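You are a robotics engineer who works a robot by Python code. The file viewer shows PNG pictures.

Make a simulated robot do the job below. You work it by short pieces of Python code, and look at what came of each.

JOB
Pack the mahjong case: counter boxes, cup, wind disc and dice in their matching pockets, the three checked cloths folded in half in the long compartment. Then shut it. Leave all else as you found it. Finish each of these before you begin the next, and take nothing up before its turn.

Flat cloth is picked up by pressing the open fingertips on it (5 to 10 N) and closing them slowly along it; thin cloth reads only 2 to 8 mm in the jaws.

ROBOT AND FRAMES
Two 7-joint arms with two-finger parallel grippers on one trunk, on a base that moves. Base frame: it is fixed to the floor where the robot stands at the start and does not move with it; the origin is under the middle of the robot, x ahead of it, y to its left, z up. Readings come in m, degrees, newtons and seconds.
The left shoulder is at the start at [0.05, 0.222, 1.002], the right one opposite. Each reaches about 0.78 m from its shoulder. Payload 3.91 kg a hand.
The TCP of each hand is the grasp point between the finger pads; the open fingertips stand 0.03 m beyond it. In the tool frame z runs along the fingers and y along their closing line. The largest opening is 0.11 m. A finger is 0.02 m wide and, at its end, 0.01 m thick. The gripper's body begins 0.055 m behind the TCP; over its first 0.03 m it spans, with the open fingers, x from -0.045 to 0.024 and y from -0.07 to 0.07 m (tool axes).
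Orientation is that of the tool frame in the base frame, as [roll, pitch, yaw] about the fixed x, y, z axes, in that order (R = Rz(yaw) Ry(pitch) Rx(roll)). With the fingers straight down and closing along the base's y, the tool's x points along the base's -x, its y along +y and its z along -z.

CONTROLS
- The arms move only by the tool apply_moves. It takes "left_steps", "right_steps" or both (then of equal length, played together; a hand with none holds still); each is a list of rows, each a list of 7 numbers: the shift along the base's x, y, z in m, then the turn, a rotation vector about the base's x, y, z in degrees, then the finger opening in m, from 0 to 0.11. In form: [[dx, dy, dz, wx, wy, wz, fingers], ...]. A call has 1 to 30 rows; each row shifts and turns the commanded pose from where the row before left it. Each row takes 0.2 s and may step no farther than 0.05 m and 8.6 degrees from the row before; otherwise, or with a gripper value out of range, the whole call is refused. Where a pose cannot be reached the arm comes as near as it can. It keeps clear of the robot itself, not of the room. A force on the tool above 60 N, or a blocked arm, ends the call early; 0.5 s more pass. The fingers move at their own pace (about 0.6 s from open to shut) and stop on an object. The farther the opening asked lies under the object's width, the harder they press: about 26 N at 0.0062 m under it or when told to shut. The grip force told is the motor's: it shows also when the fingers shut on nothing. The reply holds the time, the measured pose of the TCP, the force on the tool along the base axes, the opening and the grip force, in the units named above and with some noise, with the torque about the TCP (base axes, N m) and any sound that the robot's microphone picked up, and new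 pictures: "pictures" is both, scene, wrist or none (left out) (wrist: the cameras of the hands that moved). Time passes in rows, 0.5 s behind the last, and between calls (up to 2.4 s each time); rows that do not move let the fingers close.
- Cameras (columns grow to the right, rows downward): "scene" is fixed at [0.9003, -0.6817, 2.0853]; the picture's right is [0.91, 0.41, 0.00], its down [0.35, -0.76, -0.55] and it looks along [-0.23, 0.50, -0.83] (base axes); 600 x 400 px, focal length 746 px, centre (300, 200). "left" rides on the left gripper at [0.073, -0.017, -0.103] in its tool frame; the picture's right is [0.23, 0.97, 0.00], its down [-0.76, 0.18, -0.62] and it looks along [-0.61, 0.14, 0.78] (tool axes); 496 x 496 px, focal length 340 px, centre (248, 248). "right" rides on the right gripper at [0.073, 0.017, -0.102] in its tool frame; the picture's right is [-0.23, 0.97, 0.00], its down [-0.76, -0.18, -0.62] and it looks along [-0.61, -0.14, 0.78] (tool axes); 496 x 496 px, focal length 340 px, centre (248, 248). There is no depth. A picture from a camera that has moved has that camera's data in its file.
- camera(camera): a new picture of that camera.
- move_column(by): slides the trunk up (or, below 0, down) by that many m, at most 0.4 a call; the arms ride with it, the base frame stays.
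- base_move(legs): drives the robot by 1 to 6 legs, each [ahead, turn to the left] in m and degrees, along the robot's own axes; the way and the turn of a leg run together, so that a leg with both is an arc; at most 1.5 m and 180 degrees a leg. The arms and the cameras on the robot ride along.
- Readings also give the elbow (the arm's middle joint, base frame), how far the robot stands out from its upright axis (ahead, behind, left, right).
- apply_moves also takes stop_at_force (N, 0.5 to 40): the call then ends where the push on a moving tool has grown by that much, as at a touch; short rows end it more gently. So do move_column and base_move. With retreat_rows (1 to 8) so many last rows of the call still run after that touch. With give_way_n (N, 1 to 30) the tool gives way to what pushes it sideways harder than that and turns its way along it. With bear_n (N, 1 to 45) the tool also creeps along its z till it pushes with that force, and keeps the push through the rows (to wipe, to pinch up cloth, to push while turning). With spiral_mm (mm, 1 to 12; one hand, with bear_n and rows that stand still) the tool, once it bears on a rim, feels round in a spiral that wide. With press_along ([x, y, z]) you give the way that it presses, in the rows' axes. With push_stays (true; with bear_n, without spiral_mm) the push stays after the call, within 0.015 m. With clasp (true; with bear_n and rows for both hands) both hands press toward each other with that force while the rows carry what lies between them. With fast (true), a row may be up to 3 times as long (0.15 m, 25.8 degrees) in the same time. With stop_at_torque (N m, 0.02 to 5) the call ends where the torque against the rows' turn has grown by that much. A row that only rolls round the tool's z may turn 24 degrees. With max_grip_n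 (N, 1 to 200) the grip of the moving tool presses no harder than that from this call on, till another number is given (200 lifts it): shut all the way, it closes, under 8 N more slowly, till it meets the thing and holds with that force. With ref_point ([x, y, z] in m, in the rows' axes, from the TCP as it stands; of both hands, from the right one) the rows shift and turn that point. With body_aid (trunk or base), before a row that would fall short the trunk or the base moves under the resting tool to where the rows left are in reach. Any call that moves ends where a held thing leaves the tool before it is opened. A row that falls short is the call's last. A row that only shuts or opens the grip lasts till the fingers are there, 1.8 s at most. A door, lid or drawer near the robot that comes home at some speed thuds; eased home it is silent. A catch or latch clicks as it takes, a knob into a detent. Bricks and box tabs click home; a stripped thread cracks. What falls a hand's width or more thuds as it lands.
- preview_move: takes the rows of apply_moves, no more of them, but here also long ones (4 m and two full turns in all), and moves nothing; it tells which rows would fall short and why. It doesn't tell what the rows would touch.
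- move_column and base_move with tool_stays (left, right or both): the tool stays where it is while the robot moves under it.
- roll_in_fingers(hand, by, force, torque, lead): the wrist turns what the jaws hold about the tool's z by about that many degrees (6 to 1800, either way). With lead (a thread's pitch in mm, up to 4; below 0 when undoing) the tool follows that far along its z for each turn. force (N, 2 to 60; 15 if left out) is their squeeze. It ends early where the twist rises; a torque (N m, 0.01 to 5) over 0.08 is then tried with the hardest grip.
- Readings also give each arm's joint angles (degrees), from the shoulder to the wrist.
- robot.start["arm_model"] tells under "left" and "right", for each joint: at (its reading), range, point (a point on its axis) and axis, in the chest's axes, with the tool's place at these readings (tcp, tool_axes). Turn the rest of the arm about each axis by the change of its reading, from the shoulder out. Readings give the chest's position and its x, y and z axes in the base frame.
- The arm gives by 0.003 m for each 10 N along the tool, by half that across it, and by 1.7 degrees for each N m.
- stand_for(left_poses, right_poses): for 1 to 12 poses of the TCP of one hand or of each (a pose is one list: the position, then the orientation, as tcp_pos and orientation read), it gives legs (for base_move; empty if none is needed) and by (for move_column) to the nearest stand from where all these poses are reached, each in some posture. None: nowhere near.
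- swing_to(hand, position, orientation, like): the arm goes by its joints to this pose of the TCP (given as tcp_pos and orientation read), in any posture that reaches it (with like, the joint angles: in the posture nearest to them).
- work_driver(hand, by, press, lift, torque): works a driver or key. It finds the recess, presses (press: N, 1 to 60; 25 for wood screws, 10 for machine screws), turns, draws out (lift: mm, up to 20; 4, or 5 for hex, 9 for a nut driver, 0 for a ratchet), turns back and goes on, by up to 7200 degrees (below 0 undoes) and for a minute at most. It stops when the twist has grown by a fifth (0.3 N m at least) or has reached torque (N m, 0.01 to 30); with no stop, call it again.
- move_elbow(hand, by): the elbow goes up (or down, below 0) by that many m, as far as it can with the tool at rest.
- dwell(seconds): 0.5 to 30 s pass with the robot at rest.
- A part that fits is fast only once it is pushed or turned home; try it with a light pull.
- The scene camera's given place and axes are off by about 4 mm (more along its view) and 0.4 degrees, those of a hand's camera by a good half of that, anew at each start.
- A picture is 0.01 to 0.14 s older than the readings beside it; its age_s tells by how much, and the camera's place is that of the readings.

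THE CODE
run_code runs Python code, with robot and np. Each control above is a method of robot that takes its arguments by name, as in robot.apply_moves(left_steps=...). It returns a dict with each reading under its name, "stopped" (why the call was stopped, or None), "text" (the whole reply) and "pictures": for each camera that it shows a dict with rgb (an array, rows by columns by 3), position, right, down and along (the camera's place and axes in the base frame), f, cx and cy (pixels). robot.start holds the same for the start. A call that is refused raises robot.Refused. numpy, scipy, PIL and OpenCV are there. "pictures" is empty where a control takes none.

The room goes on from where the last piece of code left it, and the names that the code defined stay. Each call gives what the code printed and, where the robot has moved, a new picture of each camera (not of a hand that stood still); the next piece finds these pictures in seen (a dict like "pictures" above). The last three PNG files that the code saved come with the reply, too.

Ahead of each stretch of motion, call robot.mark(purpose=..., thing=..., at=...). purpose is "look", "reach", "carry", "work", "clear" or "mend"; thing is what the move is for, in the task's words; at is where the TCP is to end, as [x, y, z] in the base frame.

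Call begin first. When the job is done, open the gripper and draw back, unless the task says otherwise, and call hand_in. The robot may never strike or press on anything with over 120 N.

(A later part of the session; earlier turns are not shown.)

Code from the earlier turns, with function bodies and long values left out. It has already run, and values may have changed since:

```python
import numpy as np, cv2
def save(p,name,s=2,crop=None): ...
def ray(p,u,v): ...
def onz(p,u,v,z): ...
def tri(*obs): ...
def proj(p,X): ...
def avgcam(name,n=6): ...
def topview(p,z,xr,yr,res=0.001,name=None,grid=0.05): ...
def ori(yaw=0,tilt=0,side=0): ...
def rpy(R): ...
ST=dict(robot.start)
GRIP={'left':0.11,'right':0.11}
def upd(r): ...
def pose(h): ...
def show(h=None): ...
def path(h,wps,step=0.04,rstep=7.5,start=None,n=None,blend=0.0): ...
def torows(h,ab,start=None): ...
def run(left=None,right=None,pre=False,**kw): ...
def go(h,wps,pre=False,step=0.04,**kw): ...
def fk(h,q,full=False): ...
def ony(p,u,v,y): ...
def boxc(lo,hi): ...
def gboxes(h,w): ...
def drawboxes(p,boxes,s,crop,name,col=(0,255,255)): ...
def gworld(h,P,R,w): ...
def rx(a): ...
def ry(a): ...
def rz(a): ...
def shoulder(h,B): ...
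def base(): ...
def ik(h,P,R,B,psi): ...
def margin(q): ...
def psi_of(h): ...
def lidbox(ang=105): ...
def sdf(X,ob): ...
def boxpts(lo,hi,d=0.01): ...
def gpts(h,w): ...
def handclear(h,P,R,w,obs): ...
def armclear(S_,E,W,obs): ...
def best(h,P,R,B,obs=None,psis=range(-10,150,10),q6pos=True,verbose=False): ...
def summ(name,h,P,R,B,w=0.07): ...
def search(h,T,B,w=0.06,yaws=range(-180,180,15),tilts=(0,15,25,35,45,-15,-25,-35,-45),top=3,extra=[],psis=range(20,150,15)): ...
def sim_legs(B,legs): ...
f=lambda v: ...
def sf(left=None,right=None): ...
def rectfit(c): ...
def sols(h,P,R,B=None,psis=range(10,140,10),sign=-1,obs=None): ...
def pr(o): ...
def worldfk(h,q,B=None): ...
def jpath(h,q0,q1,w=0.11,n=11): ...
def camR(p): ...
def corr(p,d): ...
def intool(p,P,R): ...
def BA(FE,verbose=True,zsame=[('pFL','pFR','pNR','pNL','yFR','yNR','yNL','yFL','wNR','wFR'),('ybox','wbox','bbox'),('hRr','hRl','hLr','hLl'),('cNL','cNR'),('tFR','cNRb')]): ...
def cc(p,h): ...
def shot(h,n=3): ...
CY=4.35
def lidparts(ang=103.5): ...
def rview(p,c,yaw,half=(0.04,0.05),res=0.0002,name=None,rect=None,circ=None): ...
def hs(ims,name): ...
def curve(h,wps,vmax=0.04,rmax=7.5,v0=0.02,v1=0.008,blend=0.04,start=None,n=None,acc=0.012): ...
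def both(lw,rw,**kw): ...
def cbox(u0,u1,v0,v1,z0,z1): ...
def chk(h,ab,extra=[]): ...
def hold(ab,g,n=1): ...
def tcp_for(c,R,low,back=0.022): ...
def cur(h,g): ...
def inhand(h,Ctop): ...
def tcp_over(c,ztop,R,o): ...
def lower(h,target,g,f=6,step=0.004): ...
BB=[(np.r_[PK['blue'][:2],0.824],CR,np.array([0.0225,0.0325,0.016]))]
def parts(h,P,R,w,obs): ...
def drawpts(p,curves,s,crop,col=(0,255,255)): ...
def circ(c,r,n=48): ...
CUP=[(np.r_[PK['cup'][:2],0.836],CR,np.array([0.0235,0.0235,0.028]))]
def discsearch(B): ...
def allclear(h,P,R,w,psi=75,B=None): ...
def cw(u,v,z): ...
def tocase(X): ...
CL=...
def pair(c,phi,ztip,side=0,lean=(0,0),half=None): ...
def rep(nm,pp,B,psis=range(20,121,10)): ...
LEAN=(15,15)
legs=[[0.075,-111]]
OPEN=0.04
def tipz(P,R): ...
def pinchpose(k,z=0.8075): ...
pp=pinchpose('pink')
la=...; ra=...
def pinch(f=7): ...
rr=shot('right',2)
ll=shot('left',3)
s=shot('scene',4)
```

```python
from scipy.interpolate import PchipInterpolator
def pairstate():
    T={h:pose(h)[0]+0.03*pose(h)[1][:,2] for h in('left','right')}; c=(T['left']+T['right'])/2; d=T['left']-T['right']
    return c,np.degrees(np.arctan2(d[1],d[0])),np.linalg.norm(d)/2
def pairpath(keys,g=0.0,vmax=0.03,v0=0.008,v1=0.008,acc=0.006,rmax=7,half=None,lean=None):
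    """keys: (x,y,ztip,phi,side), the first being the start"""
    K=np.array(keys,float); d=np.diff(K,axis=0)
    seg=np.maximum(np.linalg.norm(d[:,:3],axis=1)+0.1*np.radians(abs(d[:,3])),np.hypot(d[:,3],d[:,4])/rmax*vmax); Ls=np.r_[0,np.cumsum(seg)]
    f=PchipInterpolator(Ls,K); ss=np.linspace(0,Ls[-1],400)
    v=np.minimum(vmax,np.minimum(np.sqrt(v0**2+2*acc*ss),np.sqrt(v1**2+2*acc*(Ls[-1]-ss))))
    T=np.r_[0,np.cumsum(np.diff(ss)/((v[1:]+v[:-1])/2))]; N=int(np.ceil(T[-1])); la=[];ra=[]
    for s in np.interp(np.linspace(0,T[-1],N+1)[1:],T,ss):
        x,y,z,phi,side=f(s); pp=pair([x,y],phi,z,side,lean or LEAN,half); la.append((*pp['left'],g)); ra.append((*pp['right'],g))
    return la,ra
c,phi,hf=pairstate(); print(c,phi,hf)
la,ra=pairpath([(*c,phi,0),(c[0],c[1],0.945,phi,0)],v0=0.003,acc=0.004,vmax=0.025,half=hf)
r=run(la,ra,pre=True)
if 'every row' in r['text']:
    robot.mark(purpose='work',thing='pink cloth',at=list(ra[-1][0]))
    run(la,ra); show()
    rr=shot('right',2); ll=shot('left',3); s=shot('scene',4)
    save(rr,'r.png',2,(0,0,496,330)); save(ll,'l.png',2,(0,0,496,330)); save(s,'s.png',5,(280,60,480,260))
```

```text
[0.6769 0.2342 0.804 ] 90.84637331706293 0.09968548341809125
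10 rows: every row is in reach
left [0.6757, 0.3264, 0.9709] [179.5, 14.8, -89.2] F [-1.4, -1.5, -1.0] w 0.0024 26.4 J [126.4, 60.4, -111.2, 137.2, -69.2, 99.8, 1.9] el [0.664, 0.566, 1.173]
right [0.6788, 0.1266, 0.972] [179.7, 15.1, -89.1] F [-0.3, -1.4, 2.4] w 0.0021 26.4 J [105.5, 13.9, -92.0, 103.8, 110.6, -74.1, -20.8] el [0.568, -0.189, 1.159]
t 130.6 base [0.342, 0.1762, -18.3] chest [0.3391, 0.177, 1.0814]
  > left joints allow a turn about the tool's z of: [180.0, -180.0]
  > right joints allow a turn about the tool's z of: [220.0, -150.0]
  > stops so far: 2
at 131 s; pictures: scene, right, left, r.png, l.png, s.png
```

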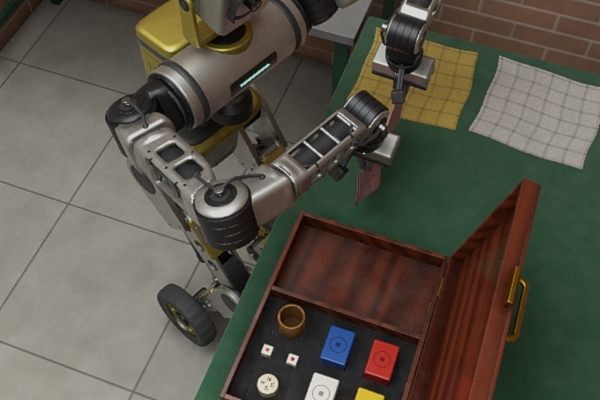

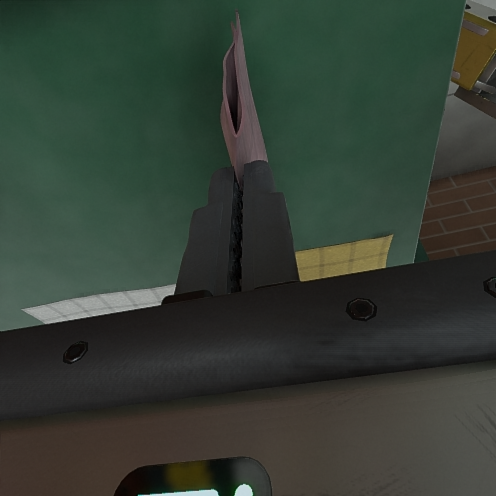

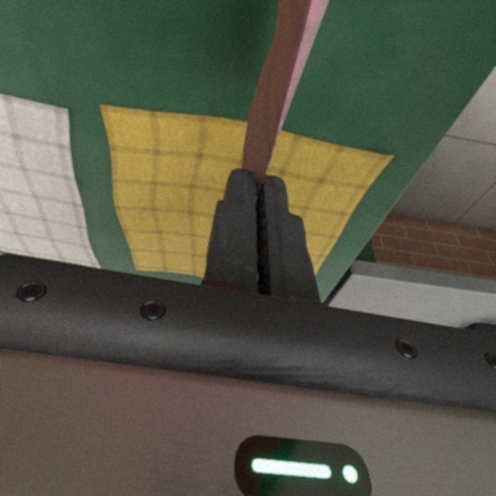

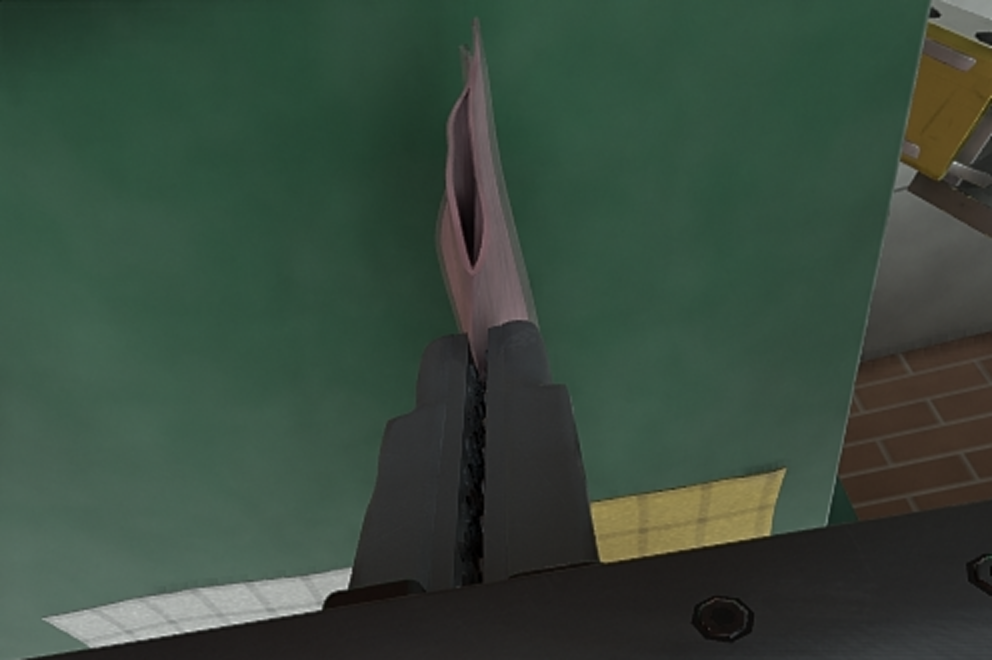

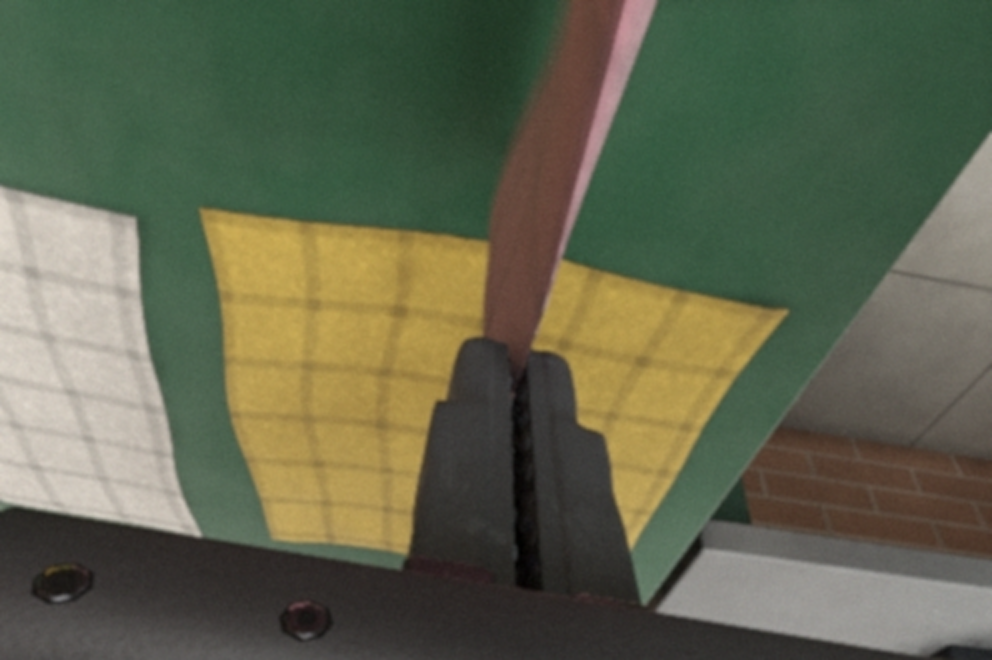

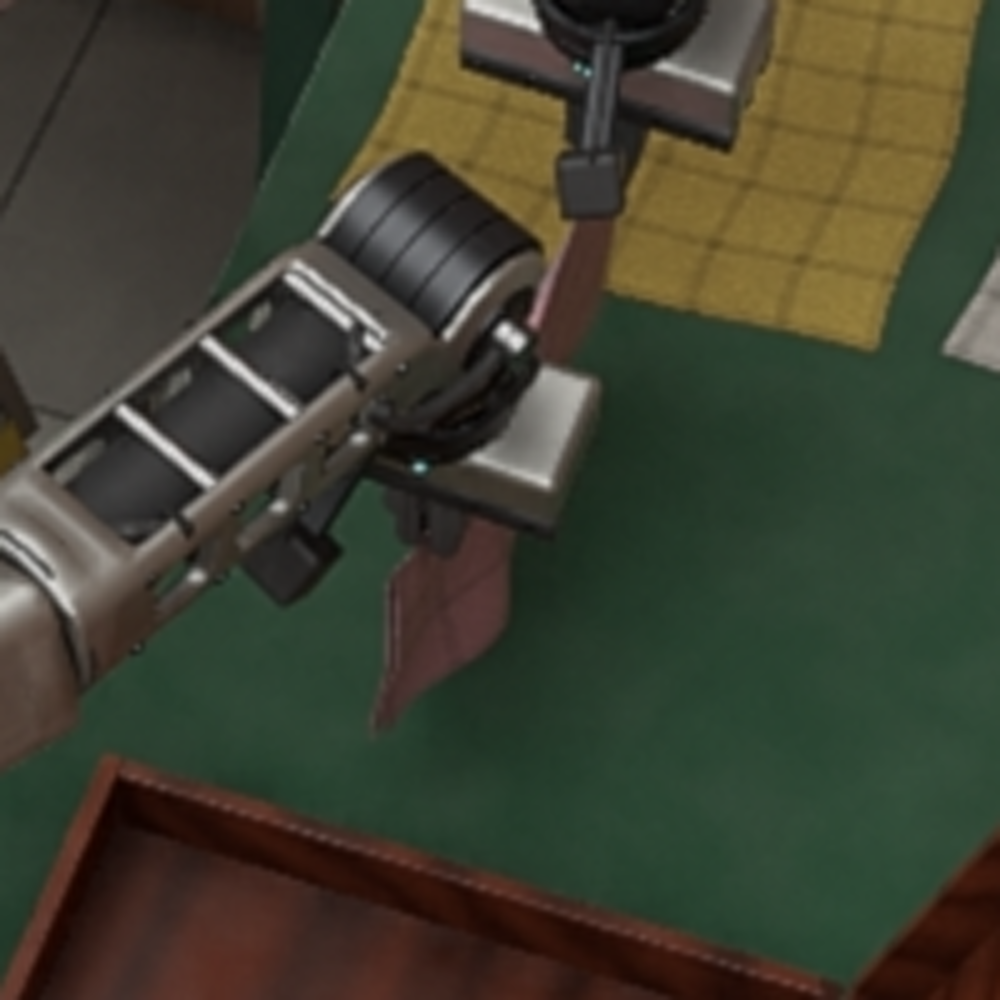

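```python
print('bottom corner',tri((s,280+377/5,60+733/5),(rr,477/2,17/2)),'top end',tri((s,280+392/5,60+578/5),(rr,473/2,272/2)))
c,phi,hf=pairstate(); print(c,phi,hf)
UC=0.1535
def ck(v,z,side,u=None): p=cw(u or UC,v,z); return (p[0],p[1],z,CY,side)
keys=[(*c,phi,0),(0.695,0.15,0.965,65,-3),(0.725,0.0,0.967,25,-10),ck(-0.155,0.962,-18)]
la,ra=pairpath(keys,half=hf,vmax=0.035,acc=0.005,v1=0.004)
chk('left',la,BB+CUP); chk('right',ra,BB+CUP)
k2=[ck(-0.155,0.962,-18),ck(-0.160,0.925,-20),ck(-0.150,0.905,-22),ck(-0.125,0.888,-27),ck(-0.10,0.866,-32),ck(-0.077,0.843,-37),ck(-0.063,0.828,-40)]
lb,rb=pairpath(k2,half=hf,vmax=0.016,acc=0.004,v0=0.005,v1=0.005)
chk('left',lb,BB+CUP); chk('right',rb,BB+CUP)
r=run(la,ra,pre=True)
r=run(la[::2]+lb,ra[::2]+rb,pre=True)
```

```text
bottom corner (array([0.6718, 0.1093, 0.8304]), [0.0013, 0.0013]) top end (array([0.6755, 0.0972, 0.9591]), [0.0021, 0.0021])
[0.6769 0.2342 0.9425] 90.91510432596604 0.09983790104839033
left 19 rows; lid 0.062 at 18, walls 0.119 at 18
right 19 rows; lid 0.172 at 0, walls 0.106 at 18
left 13 rows; lid 0.035 at 12, walls 0.016 at 12
right 13 rows; lid 0.228 at 12, walls 0.016 at 12
19 rows: every row is in reach
23 rows: every row is in reach
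at 132 s; pictures: scene
```

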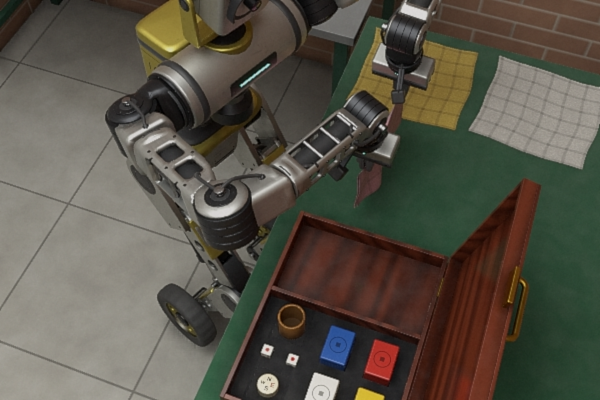

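```python
keys=[(*c,phi,0),(0.695,0.17,0.972,68,-3),(0.725,0.01,0.975,25,-10),ck(-0.150,0.962,-18)]
la,ra=pairpath(keys,half=hf,vmax=0.035,acc=0.004,v1=0.003)
r=run(la,ra,pre=True)
if 'every row' in r['text']:
    robot.mark(purpose='carry',thing='pink cloth',at=list(ra[-1][0]))
    run(la,ra); show()
    rr=shot('right',1); ll=shot('left',1); s=shot('scene',1)
    save(rr,'r.png',2,(0,0,496,330)); save(ll,'l.png',2,(0,0,496,330)); save(s,'s.png',5,(250,170,490,370))
```

```text
21 rows: every row is in reach
left [0.8372, -0.0729, 0.9892] [-161.4, 14.7, -170.7] F [0.6, 1.3, -1.6] w 0.0024 25.7 J [104.5, 0.1, -96.0, 64.6, -89.5, 72.7, -88.6] el [0.725, 0.262, 1.153]
right [0.6388, -0.0879, 0.9886] [-161.5, 13.9, -171.1] F [-0.3, -0.3, 1.4] w 0.0024 25.9 J [125.9, 40.6, -108.6, 130.2, 92.8, -86.3, 60.5] el [0.446, -0.282, 1.215]
t 137.0 base [0.342, 0.1762, -18.3] chest [0.3391, 0.177, 1.0811]
  > left joints allow a turn about the tool's z of: [80.0, -260.0]
  > right joints allow a turn about the tool's z of: [110.0, -230.0]
  > stops so far: 2
at 137 s; pictures: scene, right, left, r.png, l.png, s.png
```

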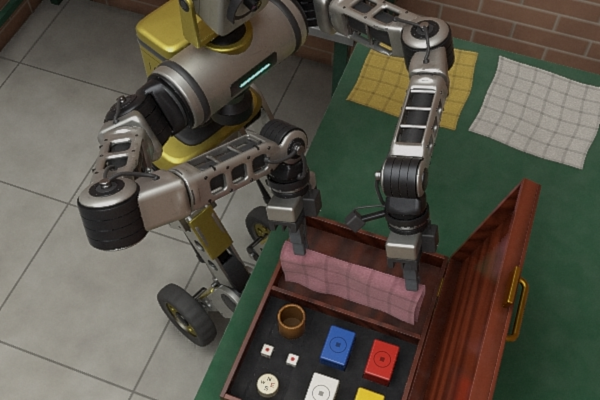

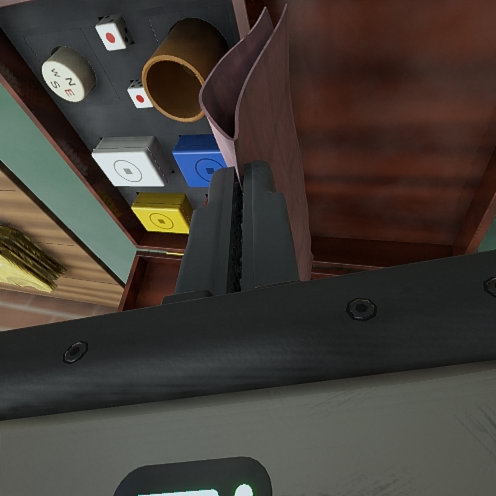

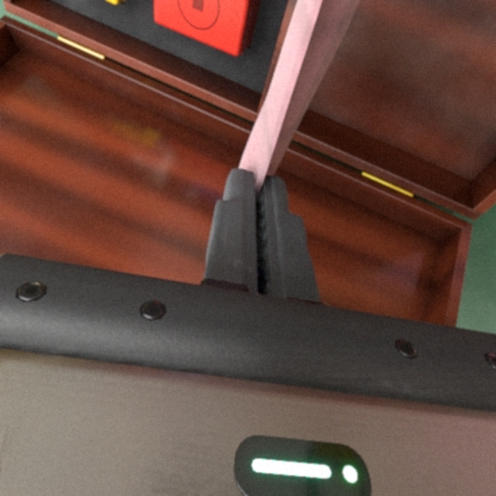

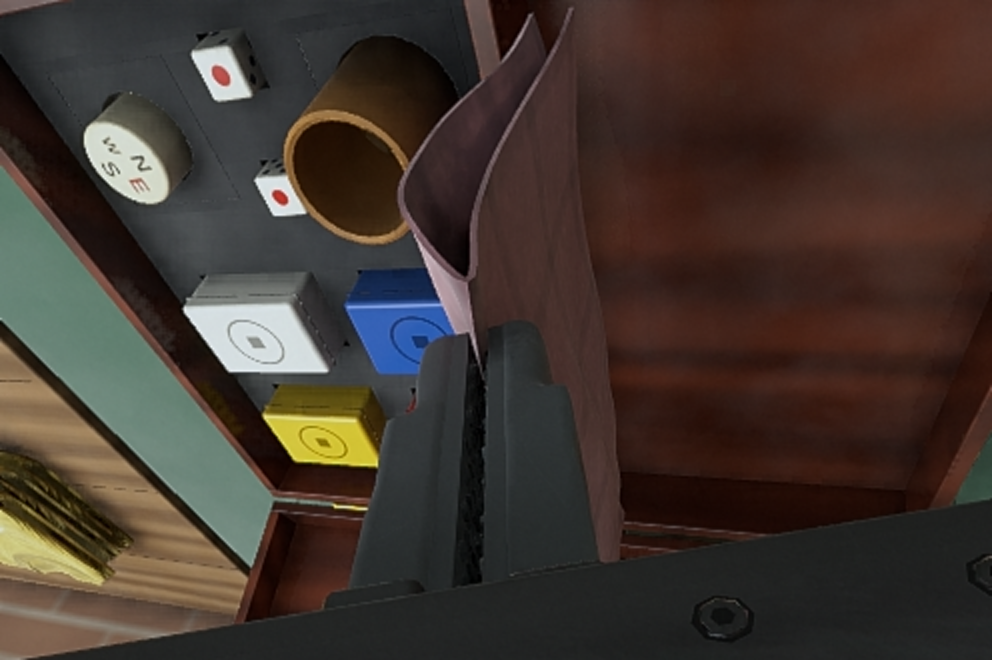

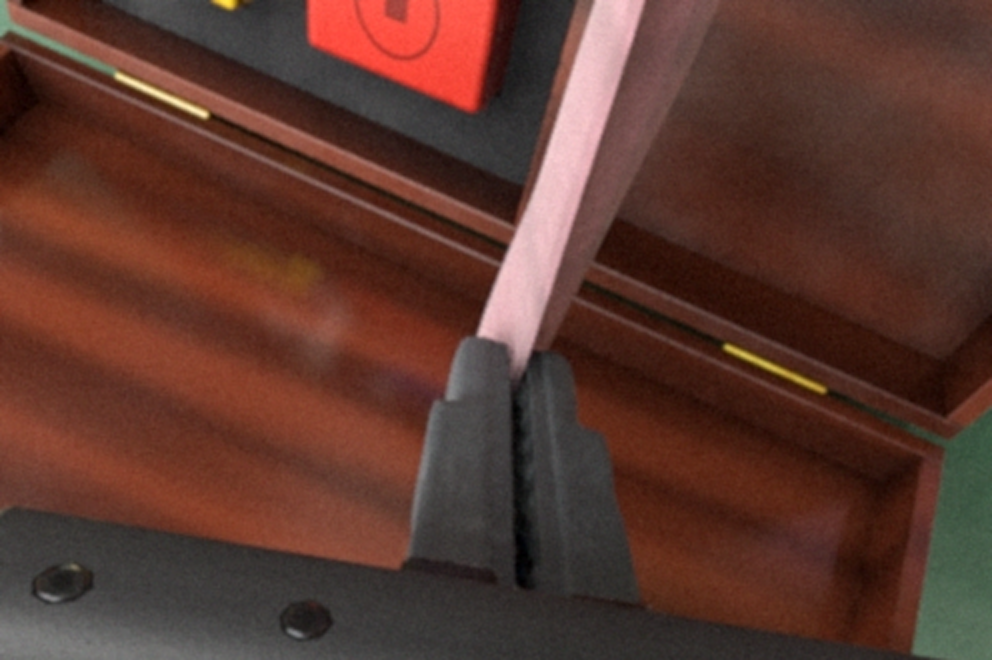

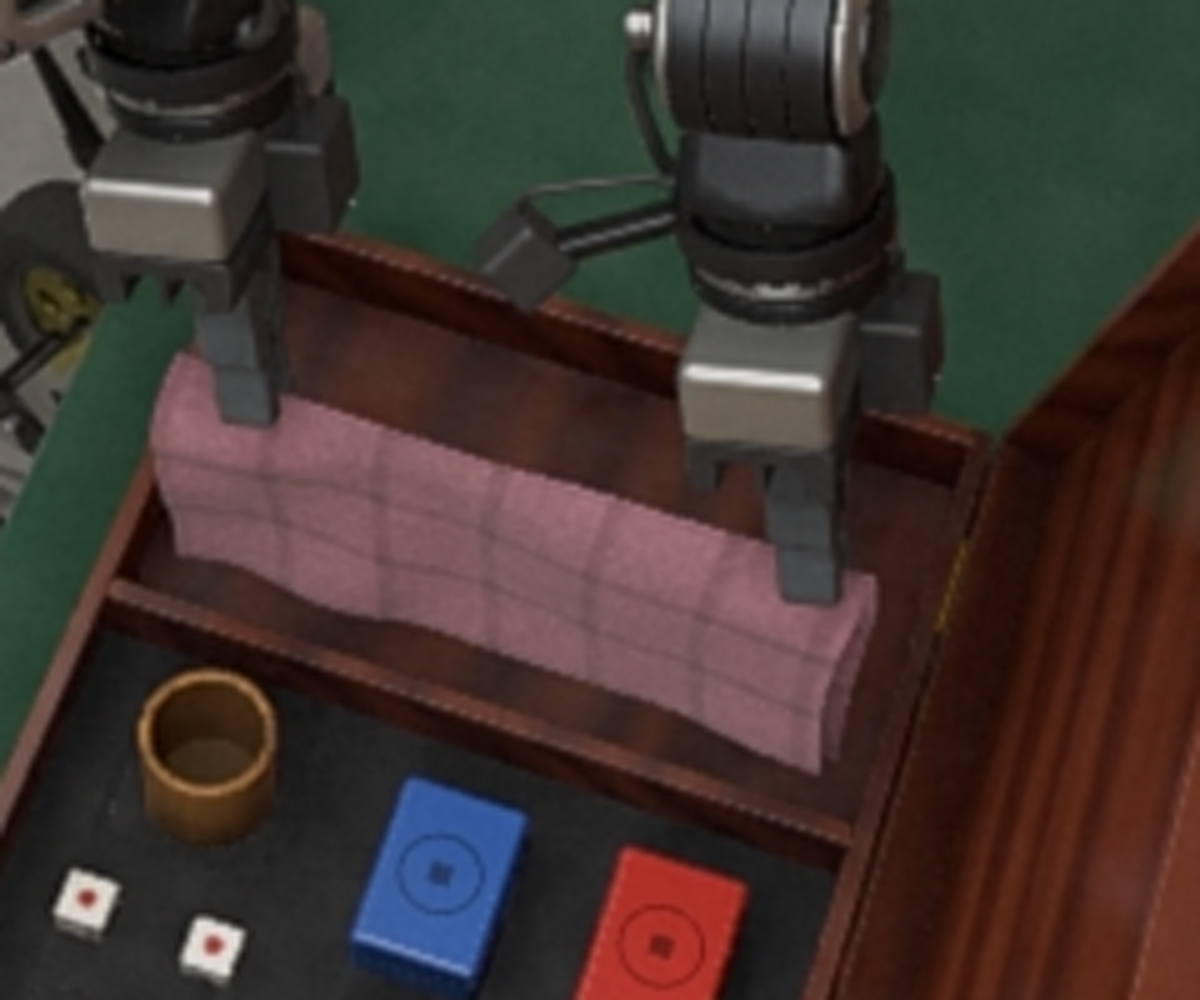

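```python
n=tri((s,250+180/5,170+555/5),(rr,532/2,13/2)); print(tocase(n[0]),n[1])
print('other layer',tocase(onz(rr,572/2,8/2,n[0][2])))
print('far',tocase(onz(s,250+822/5,170+772/5,n[0][2])),'mid',tocase(onz(s,250+385/5,170+618/5,n[0][2])),tocase(onz(s,250+690/5,170+712/5,n[0][2])))
print('top ends',tocase(onz(s,250+182/5,170+352/5,0.977)),tocase(onz(s,250+876/5,170+575/5,0.977)))
c,phi,hf_=pairstate(); print(tocase(c),phi,hf_)
```

```text
[ 0.0274 -0.16    0.8512] [0.0001, 0.0001]
other layer [ 0.0278 -0.1489  0.8512]
far [ 0.2734 -0.1622  0.8512] mid [ 0.1069 -0.1584  0.8512] [ 0.2225 -0.156   0.8512]
top ends [ 0.0247 -0.1472  0.977 ] [ 0.2707 -0.148   0.977 ]
[ 0.1535 -0.1495  0.9613] 4.334143622794355 0.09970666440970978
at 137 s; pictures: none, as the robot has not moved
```

```python
def laykeys(dz=0.0,dv=0.0):
    return [ck(v+dv,z+dz,sd) for v,z,sd in [(-0.152,0.927,-19),(-0.143,0.911,-22),(-0.122,0.893,-27),(-0.097,0.870,-32),(-0.072,0.845,-37),(-0.055,0.828,-40)]]
k2=[(*c,phi,-18)]+laykeys()
lb,rb=pairpath(k2,half=hf,vmax=0.014,acc=0.003,v0=0.005,v1=0.005)
chk('left',lb+hold(lb,0.02),BB+CUP); chk('right',rb+hold(rb,0.02),BB+CUP)
r=run(lb,rb,pre=True)
if 'every row' in r['text']:
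    robot.mark(purpose='work',thing='pink cloth',at=list(rb[-1][0]))
    run(lb,rb); show()
    rr=shot('right',2); ll=shot('left',2); s=shot('scene',3)
    save(rr,'r.png',2,(0,0,496,330)); save(ll,'l.png',2,(0,0,496,330)); save(s,'s.png',5,(250,170,490,370))
```

```text
left 16 rows; lid 0.036 at 13, walls -0.000 at 15
right 16 rows; lid 0.229 at 14, walls -0.000 at 15
15 rows: every row is in reach
left [0.8289, 0.0316, 0.8498] [-139.0, 11.2, -166.2] F [-2.6, -0.2, -0.9] w 0.0024 26.0 J [88.1, 32.0, -104.9, 102.3, -123.1, 39.0, -64.5] el [0.75, 0.423, 1.068]
right [0.6303, 0.0156, 0.8503] [-139.1, 11.5, -165.9] F [-0.2, -0.1, 1.7] w 0.0024 25.3 J [106.6, -3.7, -120.2, 120.5, 79.0, -96.1, 94.4] el [0.6, -0.106, 1.156]
t 140.5 base [0.342, 0.1762, -18.3] chest [0.3391, 0.177, 1.0817]
  > left joints allow a turn about the tool's z of: [170.0, -300.0]
  > right joints allow a turn about the tool's z of: [80.0, -260.0]
  > stops so far: 2
at 141 s; pictures: scene, right, left, r.png, l.png, s.png
```

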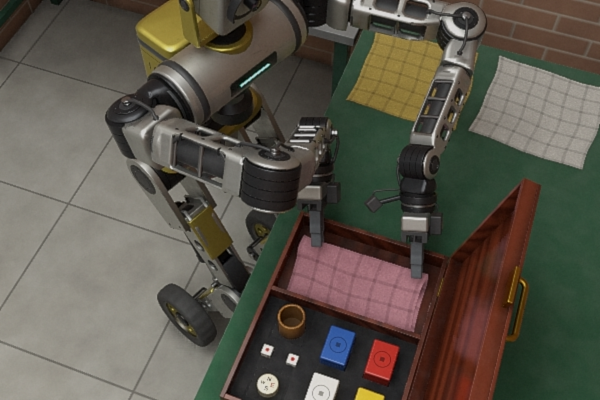

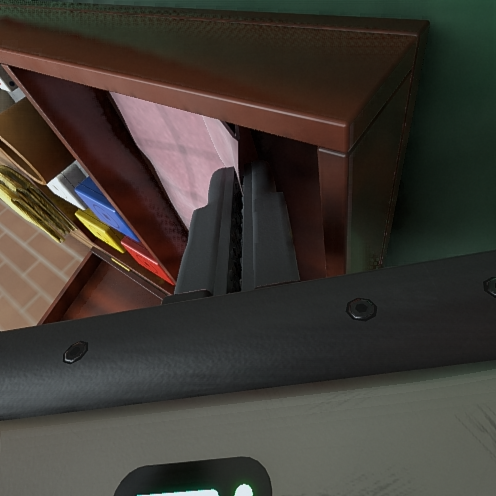

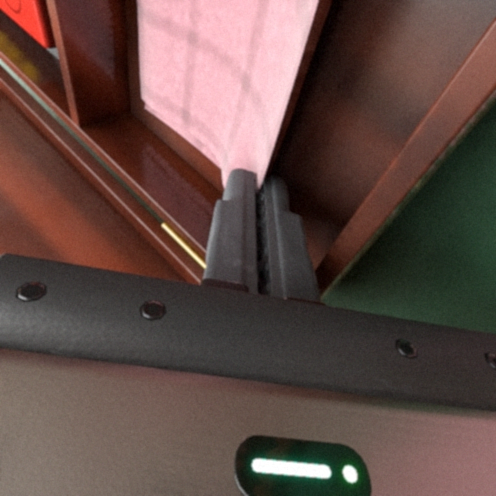

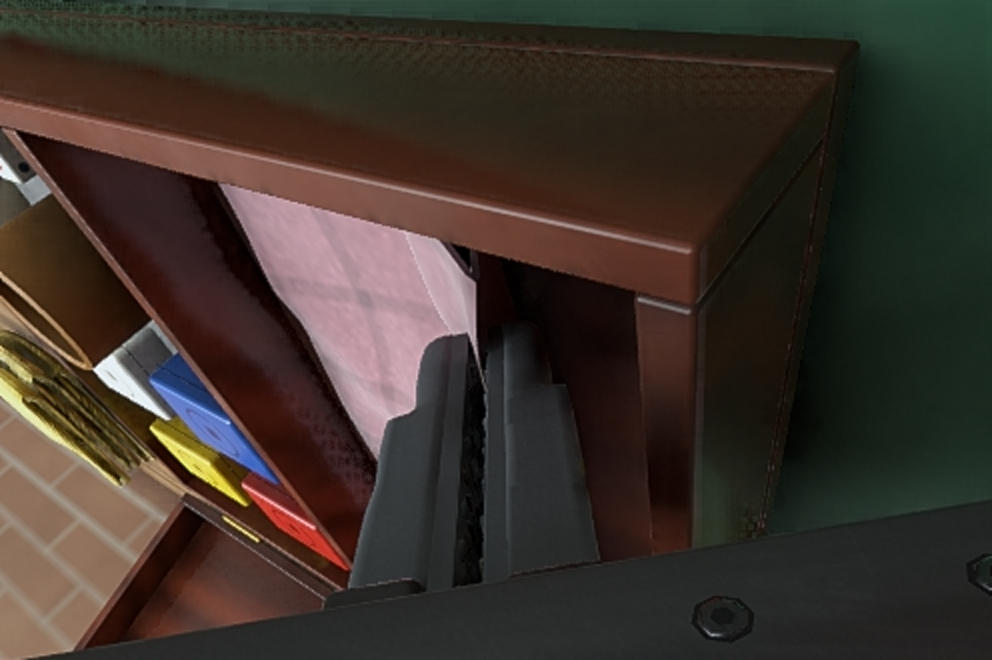

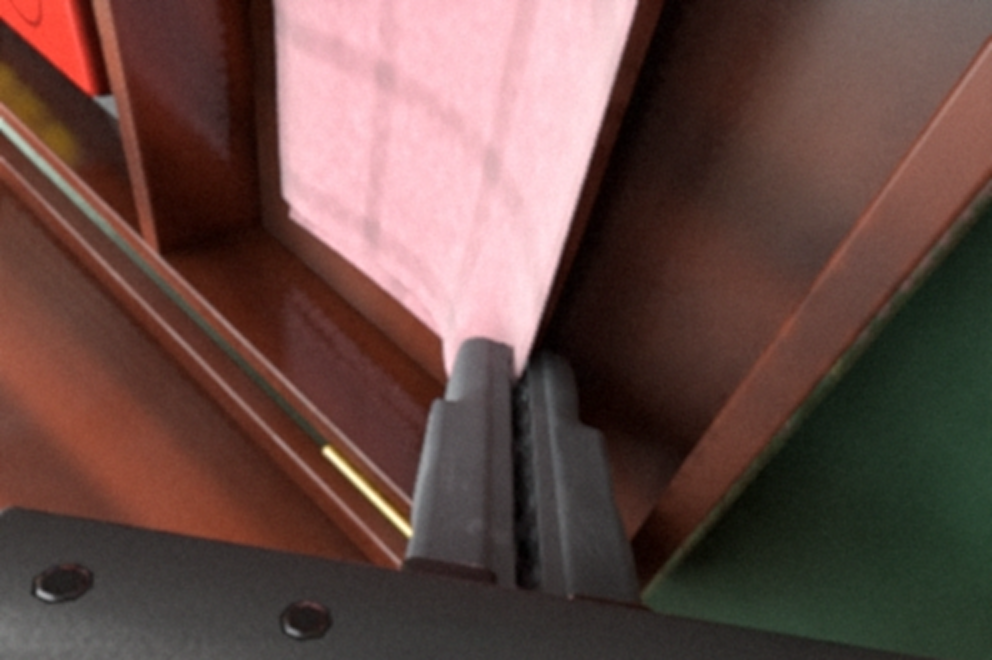

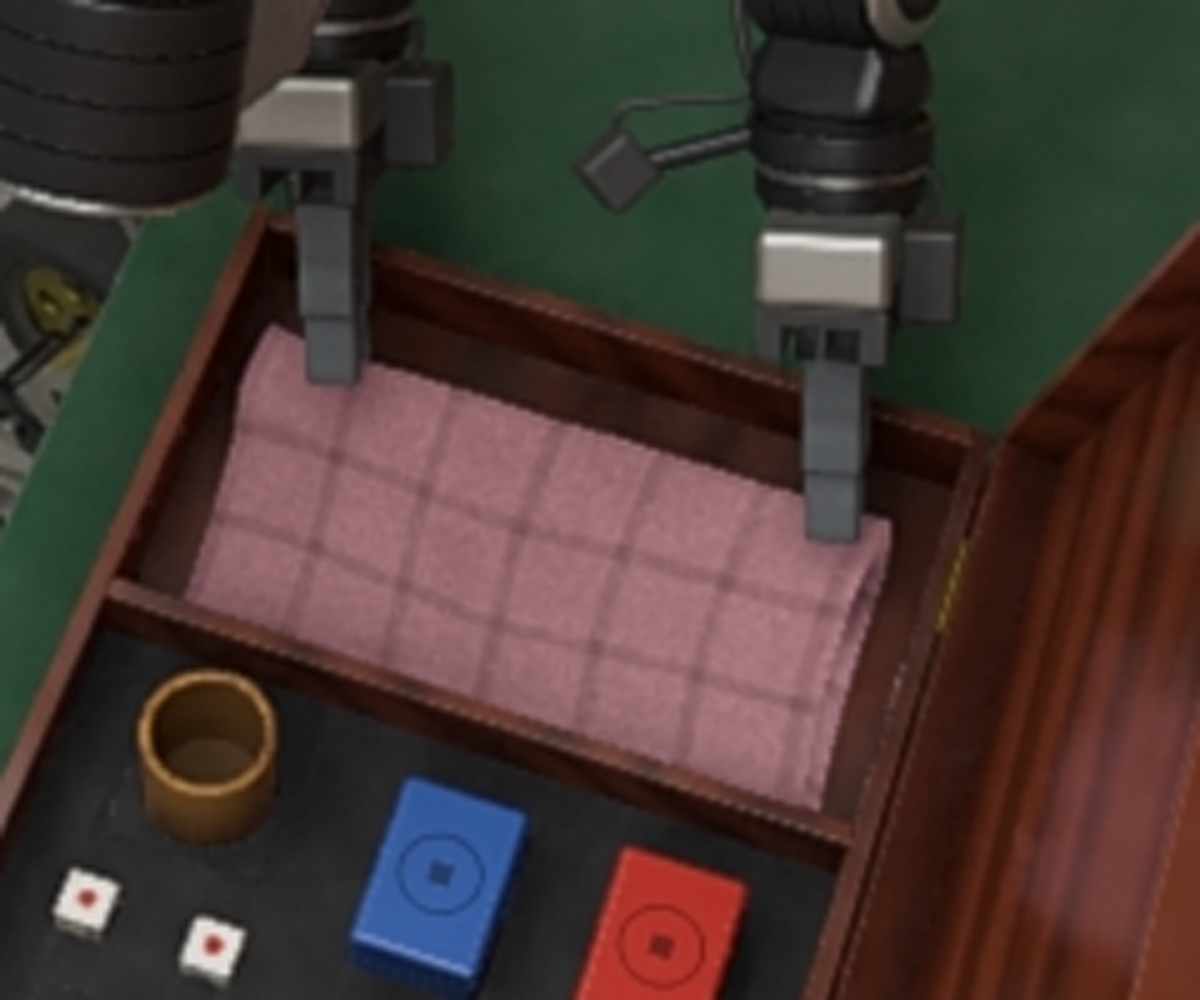

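```python
def relpose(pp,Bfrom,Bto):
    """poses that, held at stand Bto, become pp once the base is at Bfrom"""
    Rr_=rz(Bto[2]-Bfrom[2]); a=np.r_[Bfrom[:2],0]; b=np.r_[Bto[:2],0]
    return {h:(b+Rr_@(P-a),Rr_@R) for h,(P,R) in pp.items()}
def release_paths(nextpp,g=OPEN):
    ab={}; W={}; S0={}
    for h in('left','right'):
        P,R=pose(h); up=-R[:,1]; ax=-R[:,2]
        P1=P+0.004*up+0.001*ax
        ab[h]=[(P+0.002*up,R,0.014),(P1,R,0.014),(P1+0.004*ax,R,0.014),(P1+0.014*ax,R,0.014),(P1+0.030*ax+0.001*up,R,0.014)]
        S0[h]=ab[h][-1]; W[h]=[(P1+0.075*ax+[0,0,0.012],R,0.014),(nextpp[h][0],nextpp[h][1],g)]
    n=max(len(curve(h,W[h],start=S0[h],v0=0.02)) for h in W)
    for h in W: ab[h]+=curve(h,W[h],start=S0[h],v0=0.02,n=n)
    return ab['left'],ab['right']
B2=(0.342,0.176,20,1.082)
nx=relpose(pinchpose('yellow',0.90),B2,base()); print(nx['left'][0],nx['right'][0])
la,ra=release_paths(nx); chk('left',la,BB+CUP); chk('right',ra,BB+CUP)
print([round(float(np.linalg.norm(a[0]-b[0])),3) for a,b in zip(la,ra)])
r=run(la,ra,pre=True)
if 'every row' in r['text']:
    robot.mark(purpose='clear',thing='pink cloth',at=list(ra[-1][0]))
    run(la,ra); show()
    s=shot('scene',4); save(s,'s.png',5,(250,170,490,370))
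    rview(s,cw(0.15,-0.09,0.812),CY,half=(0.17,0.11),res=0.0004,rect=(0.284,0.168),name='a.png')
```

```text
[0.8531 0.3305 0.929 ] [0.7427 0.1638 0.929 ]
left 17 rows; lid 0.037 at 0, walls 0.004 at 0
right 17 rows; lid 0.121 at 16, walls 0.005 at 0
[0.199, 0.199, 0.199, 0.199, 0.199, 0.2, 0.198, 0.191, 0.186, 0.182, 0.18, 0.18, 0.183, 0.187, 0.192, 0.197, 0.2]
17 rows: every row is in reach
left [0.8539, 0.33, 0.9292] [-179.9, 15.1, -123.4] F [-1.3, -1.8, 0.7] w 0.0405 0.0 J [111.7, 56.4, -111.7, 107.2, -92.4, 91.6, -56.5] el [0.693, 0.543, 1.142]
right [0.7428, 0.1638, 0.9293] [-179.9, 15.2, -123.5] F [-0.9, -2.5, 1.9] w 0.0402 0.1 J [97.6, 3.4, -92.4, 92.0, 93.8, -73.1, 14.0] el [0.598, -0.141, 1.121]
t 144.4 base [0.342, 0.1762, -18.3] chest [0.3391, 0.177, 1.0823]
  > left joints allow a turn about the tool's z of: [110.0, -230.0]
  > right joints allow a turn about the tool's z of: [160.0, -180.0]
  > stops so far: 2
at 144 s; pictures: scene, right, left, s.png, a.png
```

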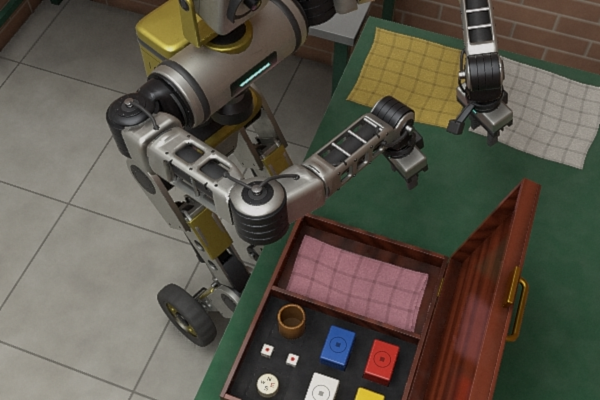

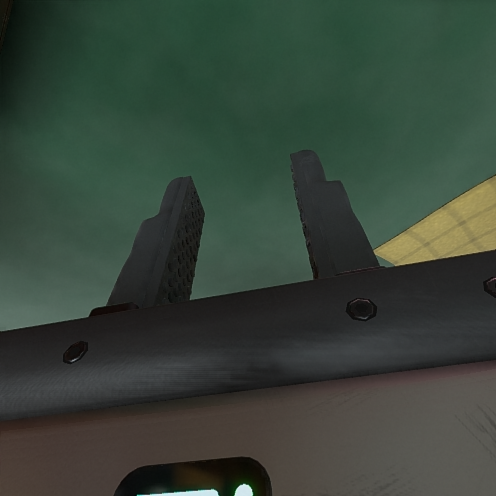

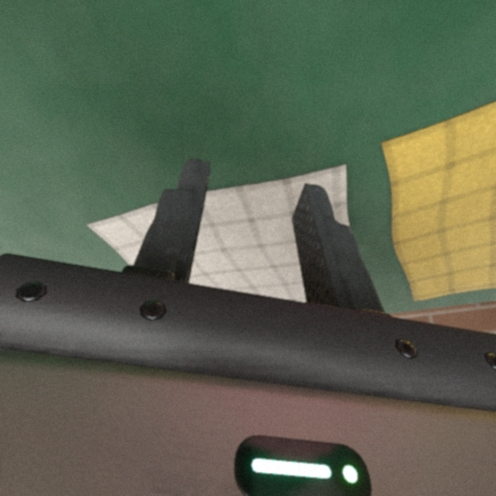

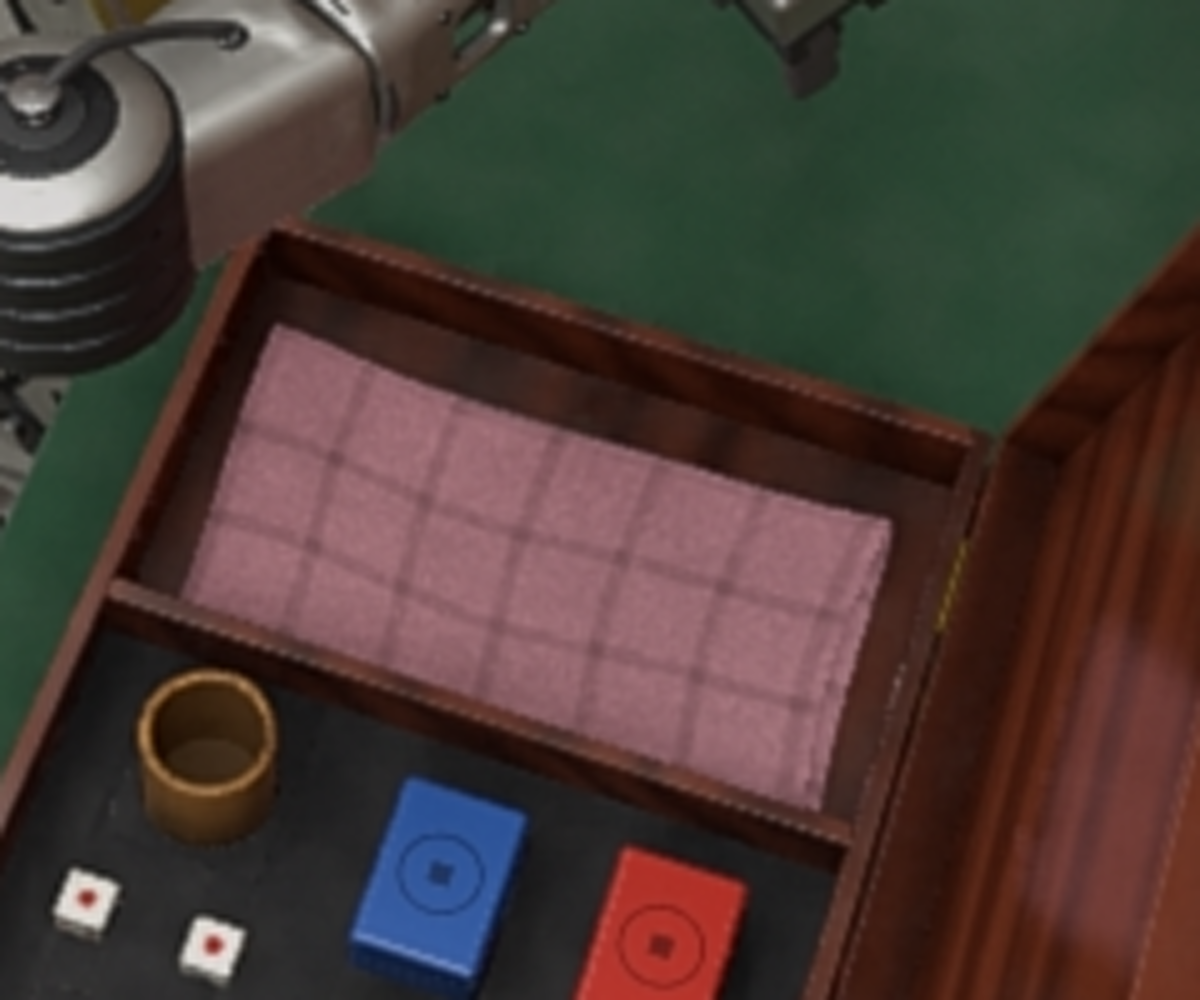

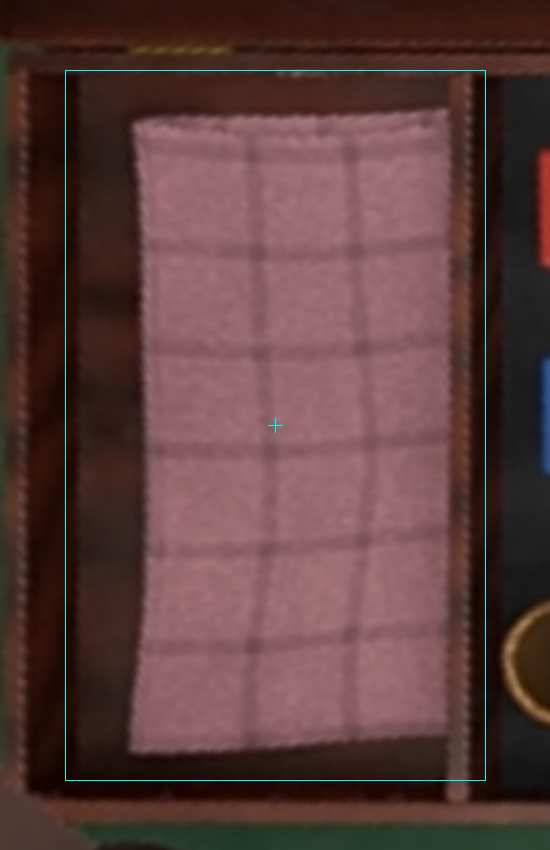

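```python
pp=pinchpose('yellow')
robot.mark(purpose='reach',thing='yellow cloth',at=list(pp['right'][0]))
upd(robot.base_move(legs=[[0,38.3]])); show()
rr=shot('right',2); ll=shot('left',3)
la,ra=both([(pp['left'][0]+[0,0,0.045],pp['left'][1],OPEN),(pp['left'][0],)],[(pp['right'][0]+[0,0,0.045],pp['right'][1],OPEN),(pp['right'][0],)],v1=0.004,v0=0.012)
r=run(la,ra,pre=True)
if 'every row' in r['text'] and not ST['stopped']:
    run(la,ra); show()
    rr=shot('right',2); ll=shot('left',3)
    topview(rr,0.801,(0.50,0.81),(0.36,0.68),0.0005,'a.png',0.05); topview(ll,0.801,(0.50,0.81),(0.36,0.68),0.0005,'b.png',0.05)
```

```text
left [0.6357, 0.625, 0.9288] [-179.9, 15.2, -83.5] F [-0.6, -1.7, -1.0] w 0.0405 0.2 J [111.6, 56.4, -111.6, 107.2, -92.4, 91.6, -56.6] el [0.376, 0.685, 1.142]
right [0.6569, 0.4261, 0.9295] [-179.8, 15.2, -83.6] F [0.7, -2.0, 1.6] w 0.0402 0.0 J [97.7, 3.4, -92.4, 92.1, 93.7, -73.1, 14.2] el [0.741, 0.099, 1.121]
t 146.8 base [0.337, 0.176, 21.3] chest [0.3391, 0.177, 1.0823]
  > stops so far: 2
5 rows: every row is in reach
left [0.6472, 0.6142, 0.8369] [-179.9, 14.9, -85.2] F [-0.6, -0.1, -0.5] w 0.0405 0.2 J [100.8, 52.3, -115.9, 104.9, -100.4, 80.3, -52.8] el [0.403, 0.682, 1.111]
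right [0.6639, 0.415, 0.8363] [-179.8, 15.2, -84.9] F [2.0, -1.7, 1.9] w 0.0402 0.0 J [89.2, 4.8, -100.9, 93.2, 84.1, -64.6, 16.5] el [0.746, 0.093, 1.074]
t 148.3 base [0.337, 0.176, 21.3] chest [0.339, 0.177, 1.0824]
  > left joints allow a turn about the tool's z of: [120.0, -220.0]
  > right joints allow a turn about the tool's z of: [190.0, -180.0]
  > stops so far: 2
at 148 s; pictures: scene, right, left, a.png, b.png
```

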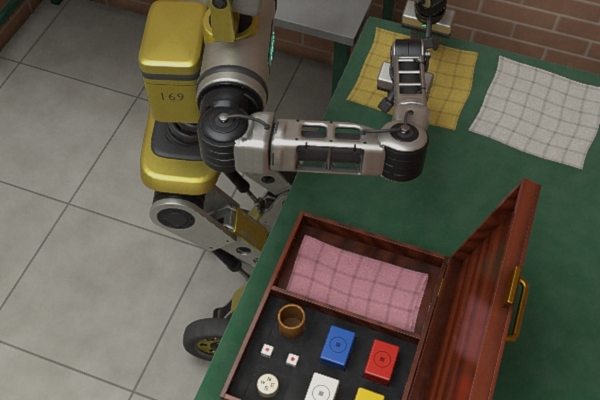

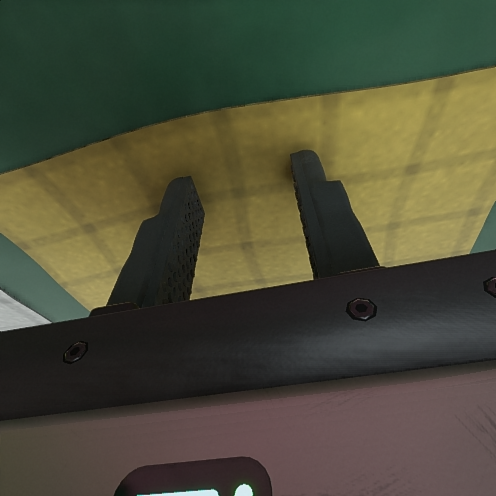

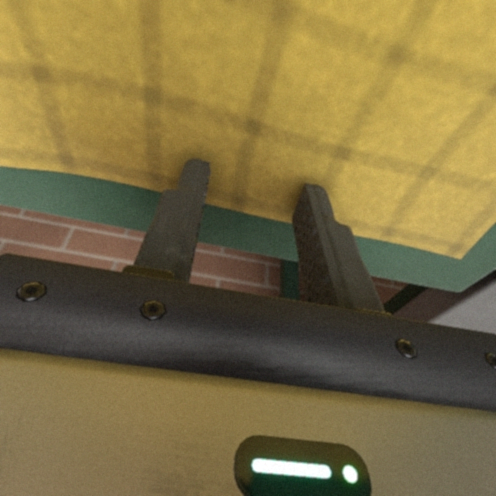

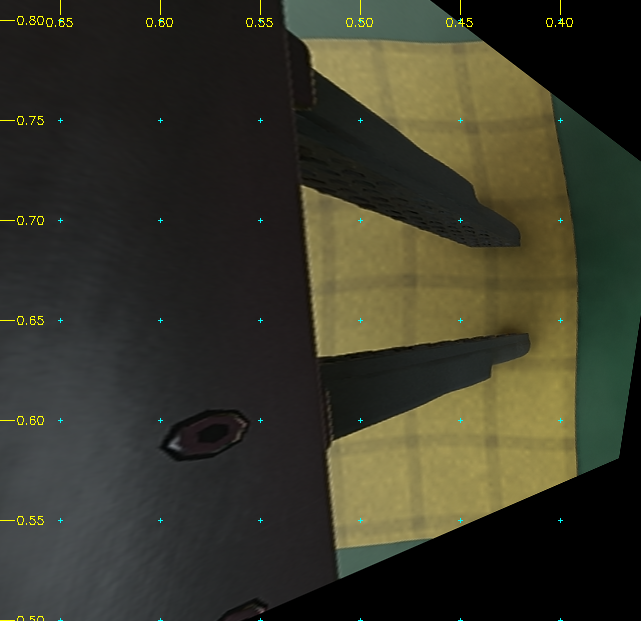

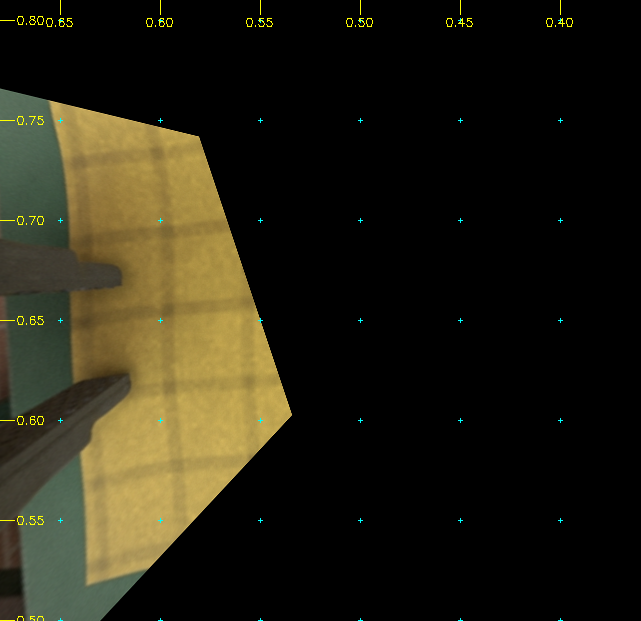

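```python
robot.mark(purpose='work',thing='yellow cloth',at=list(pp['right'][0]-[0,0,0.004]))
pinch()
rr=shot('right',2); ll=shot('left',2); hs([rr['rgb'][:330].astype(np.uint8),ll['rgb'][:330].astype(np.uint8)],'a.png')
c,phi,hf=pairstate(); print(c,phi,hf)
la,ra=pairpath([(*c,phi,0),(c[0],c[1],0.972,phi,0)],v0=0.003,acc=0.004,vmax=0.025,half=hf)
r=run(la,ra,pre=True)
if 'every row' in r['text'] and min(ST['left_grip_width'],ST['right_grip_width'])>0.0015:
    robot.mark(purpose='work',thing='yellow cloth',at=list(ra[-1][0]))
    run(la,ra); show()
```

```text
left [0.6482, 0.6133, 0.8329] [-179.7, 15.0, -85.2] F [1.4, -0.4, 6.9] w 0.0033 2.6 J [100.0, 51.9, -115.8, 104.6, -101.1, 79.8, -52.5] el [0.405, 0.682, 1.108]
right [0.6632, 0.4145, 0.8331] [180.0, 15.3, -85.0] F [0.5, -2.5, 7.1] w 0.0027 7.9 J [88.7, 4.8, -101.0, 93.0, 83.8, -64.4, 16.5] el [0.746, 0.093, 1.072]
t 156.2 base [0.337, 0.176, 21.3] chest [0.3386, 0.1763, 1.0824]
  > left joints allow a turn about the tool's z of: [120.0, -230.0]
  > right joints allow a turn about the tool's z of: [160.0, -180.0]
  > stops so far: 2
[0.6551 0.5217 0.804 ] 94.26145422540546 0.09960760760073378
11 rows: every row is in reach
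left [0.6475, 0.6136, 0.9968] [179.7, 14.8, -85.8] F [-0.3, -1.0, -2.2] w 0.0024 25.8 J [117.3, 52.7, -106.9, 102.8, -85.7, 99.2, -60.6] el [0.386, 0.676, 1.167]
right [0.6639, 0.4146, 0.9988] [-179.9, 14.8, -85.9] F [0.4, -1.8, 0.6] w 0.0024 7.3 J [104.0, 5.2, -86.5, 91.1, 100.3, -80.1, 14.5] el [0.739, 0.088, 1.156]
t 158.9 base [0.337, 0.176, 21.3] chest [0.3391, 0.177, 1.0825]
  > left joints allow a turn about the tool's z of: [110.0, -230.0]
  > right joints allow a turn about the tool's z of: [160.0, -180.0]
  > stops so far: 2
at 159 s; pictures: scene, right, left, a.png
```

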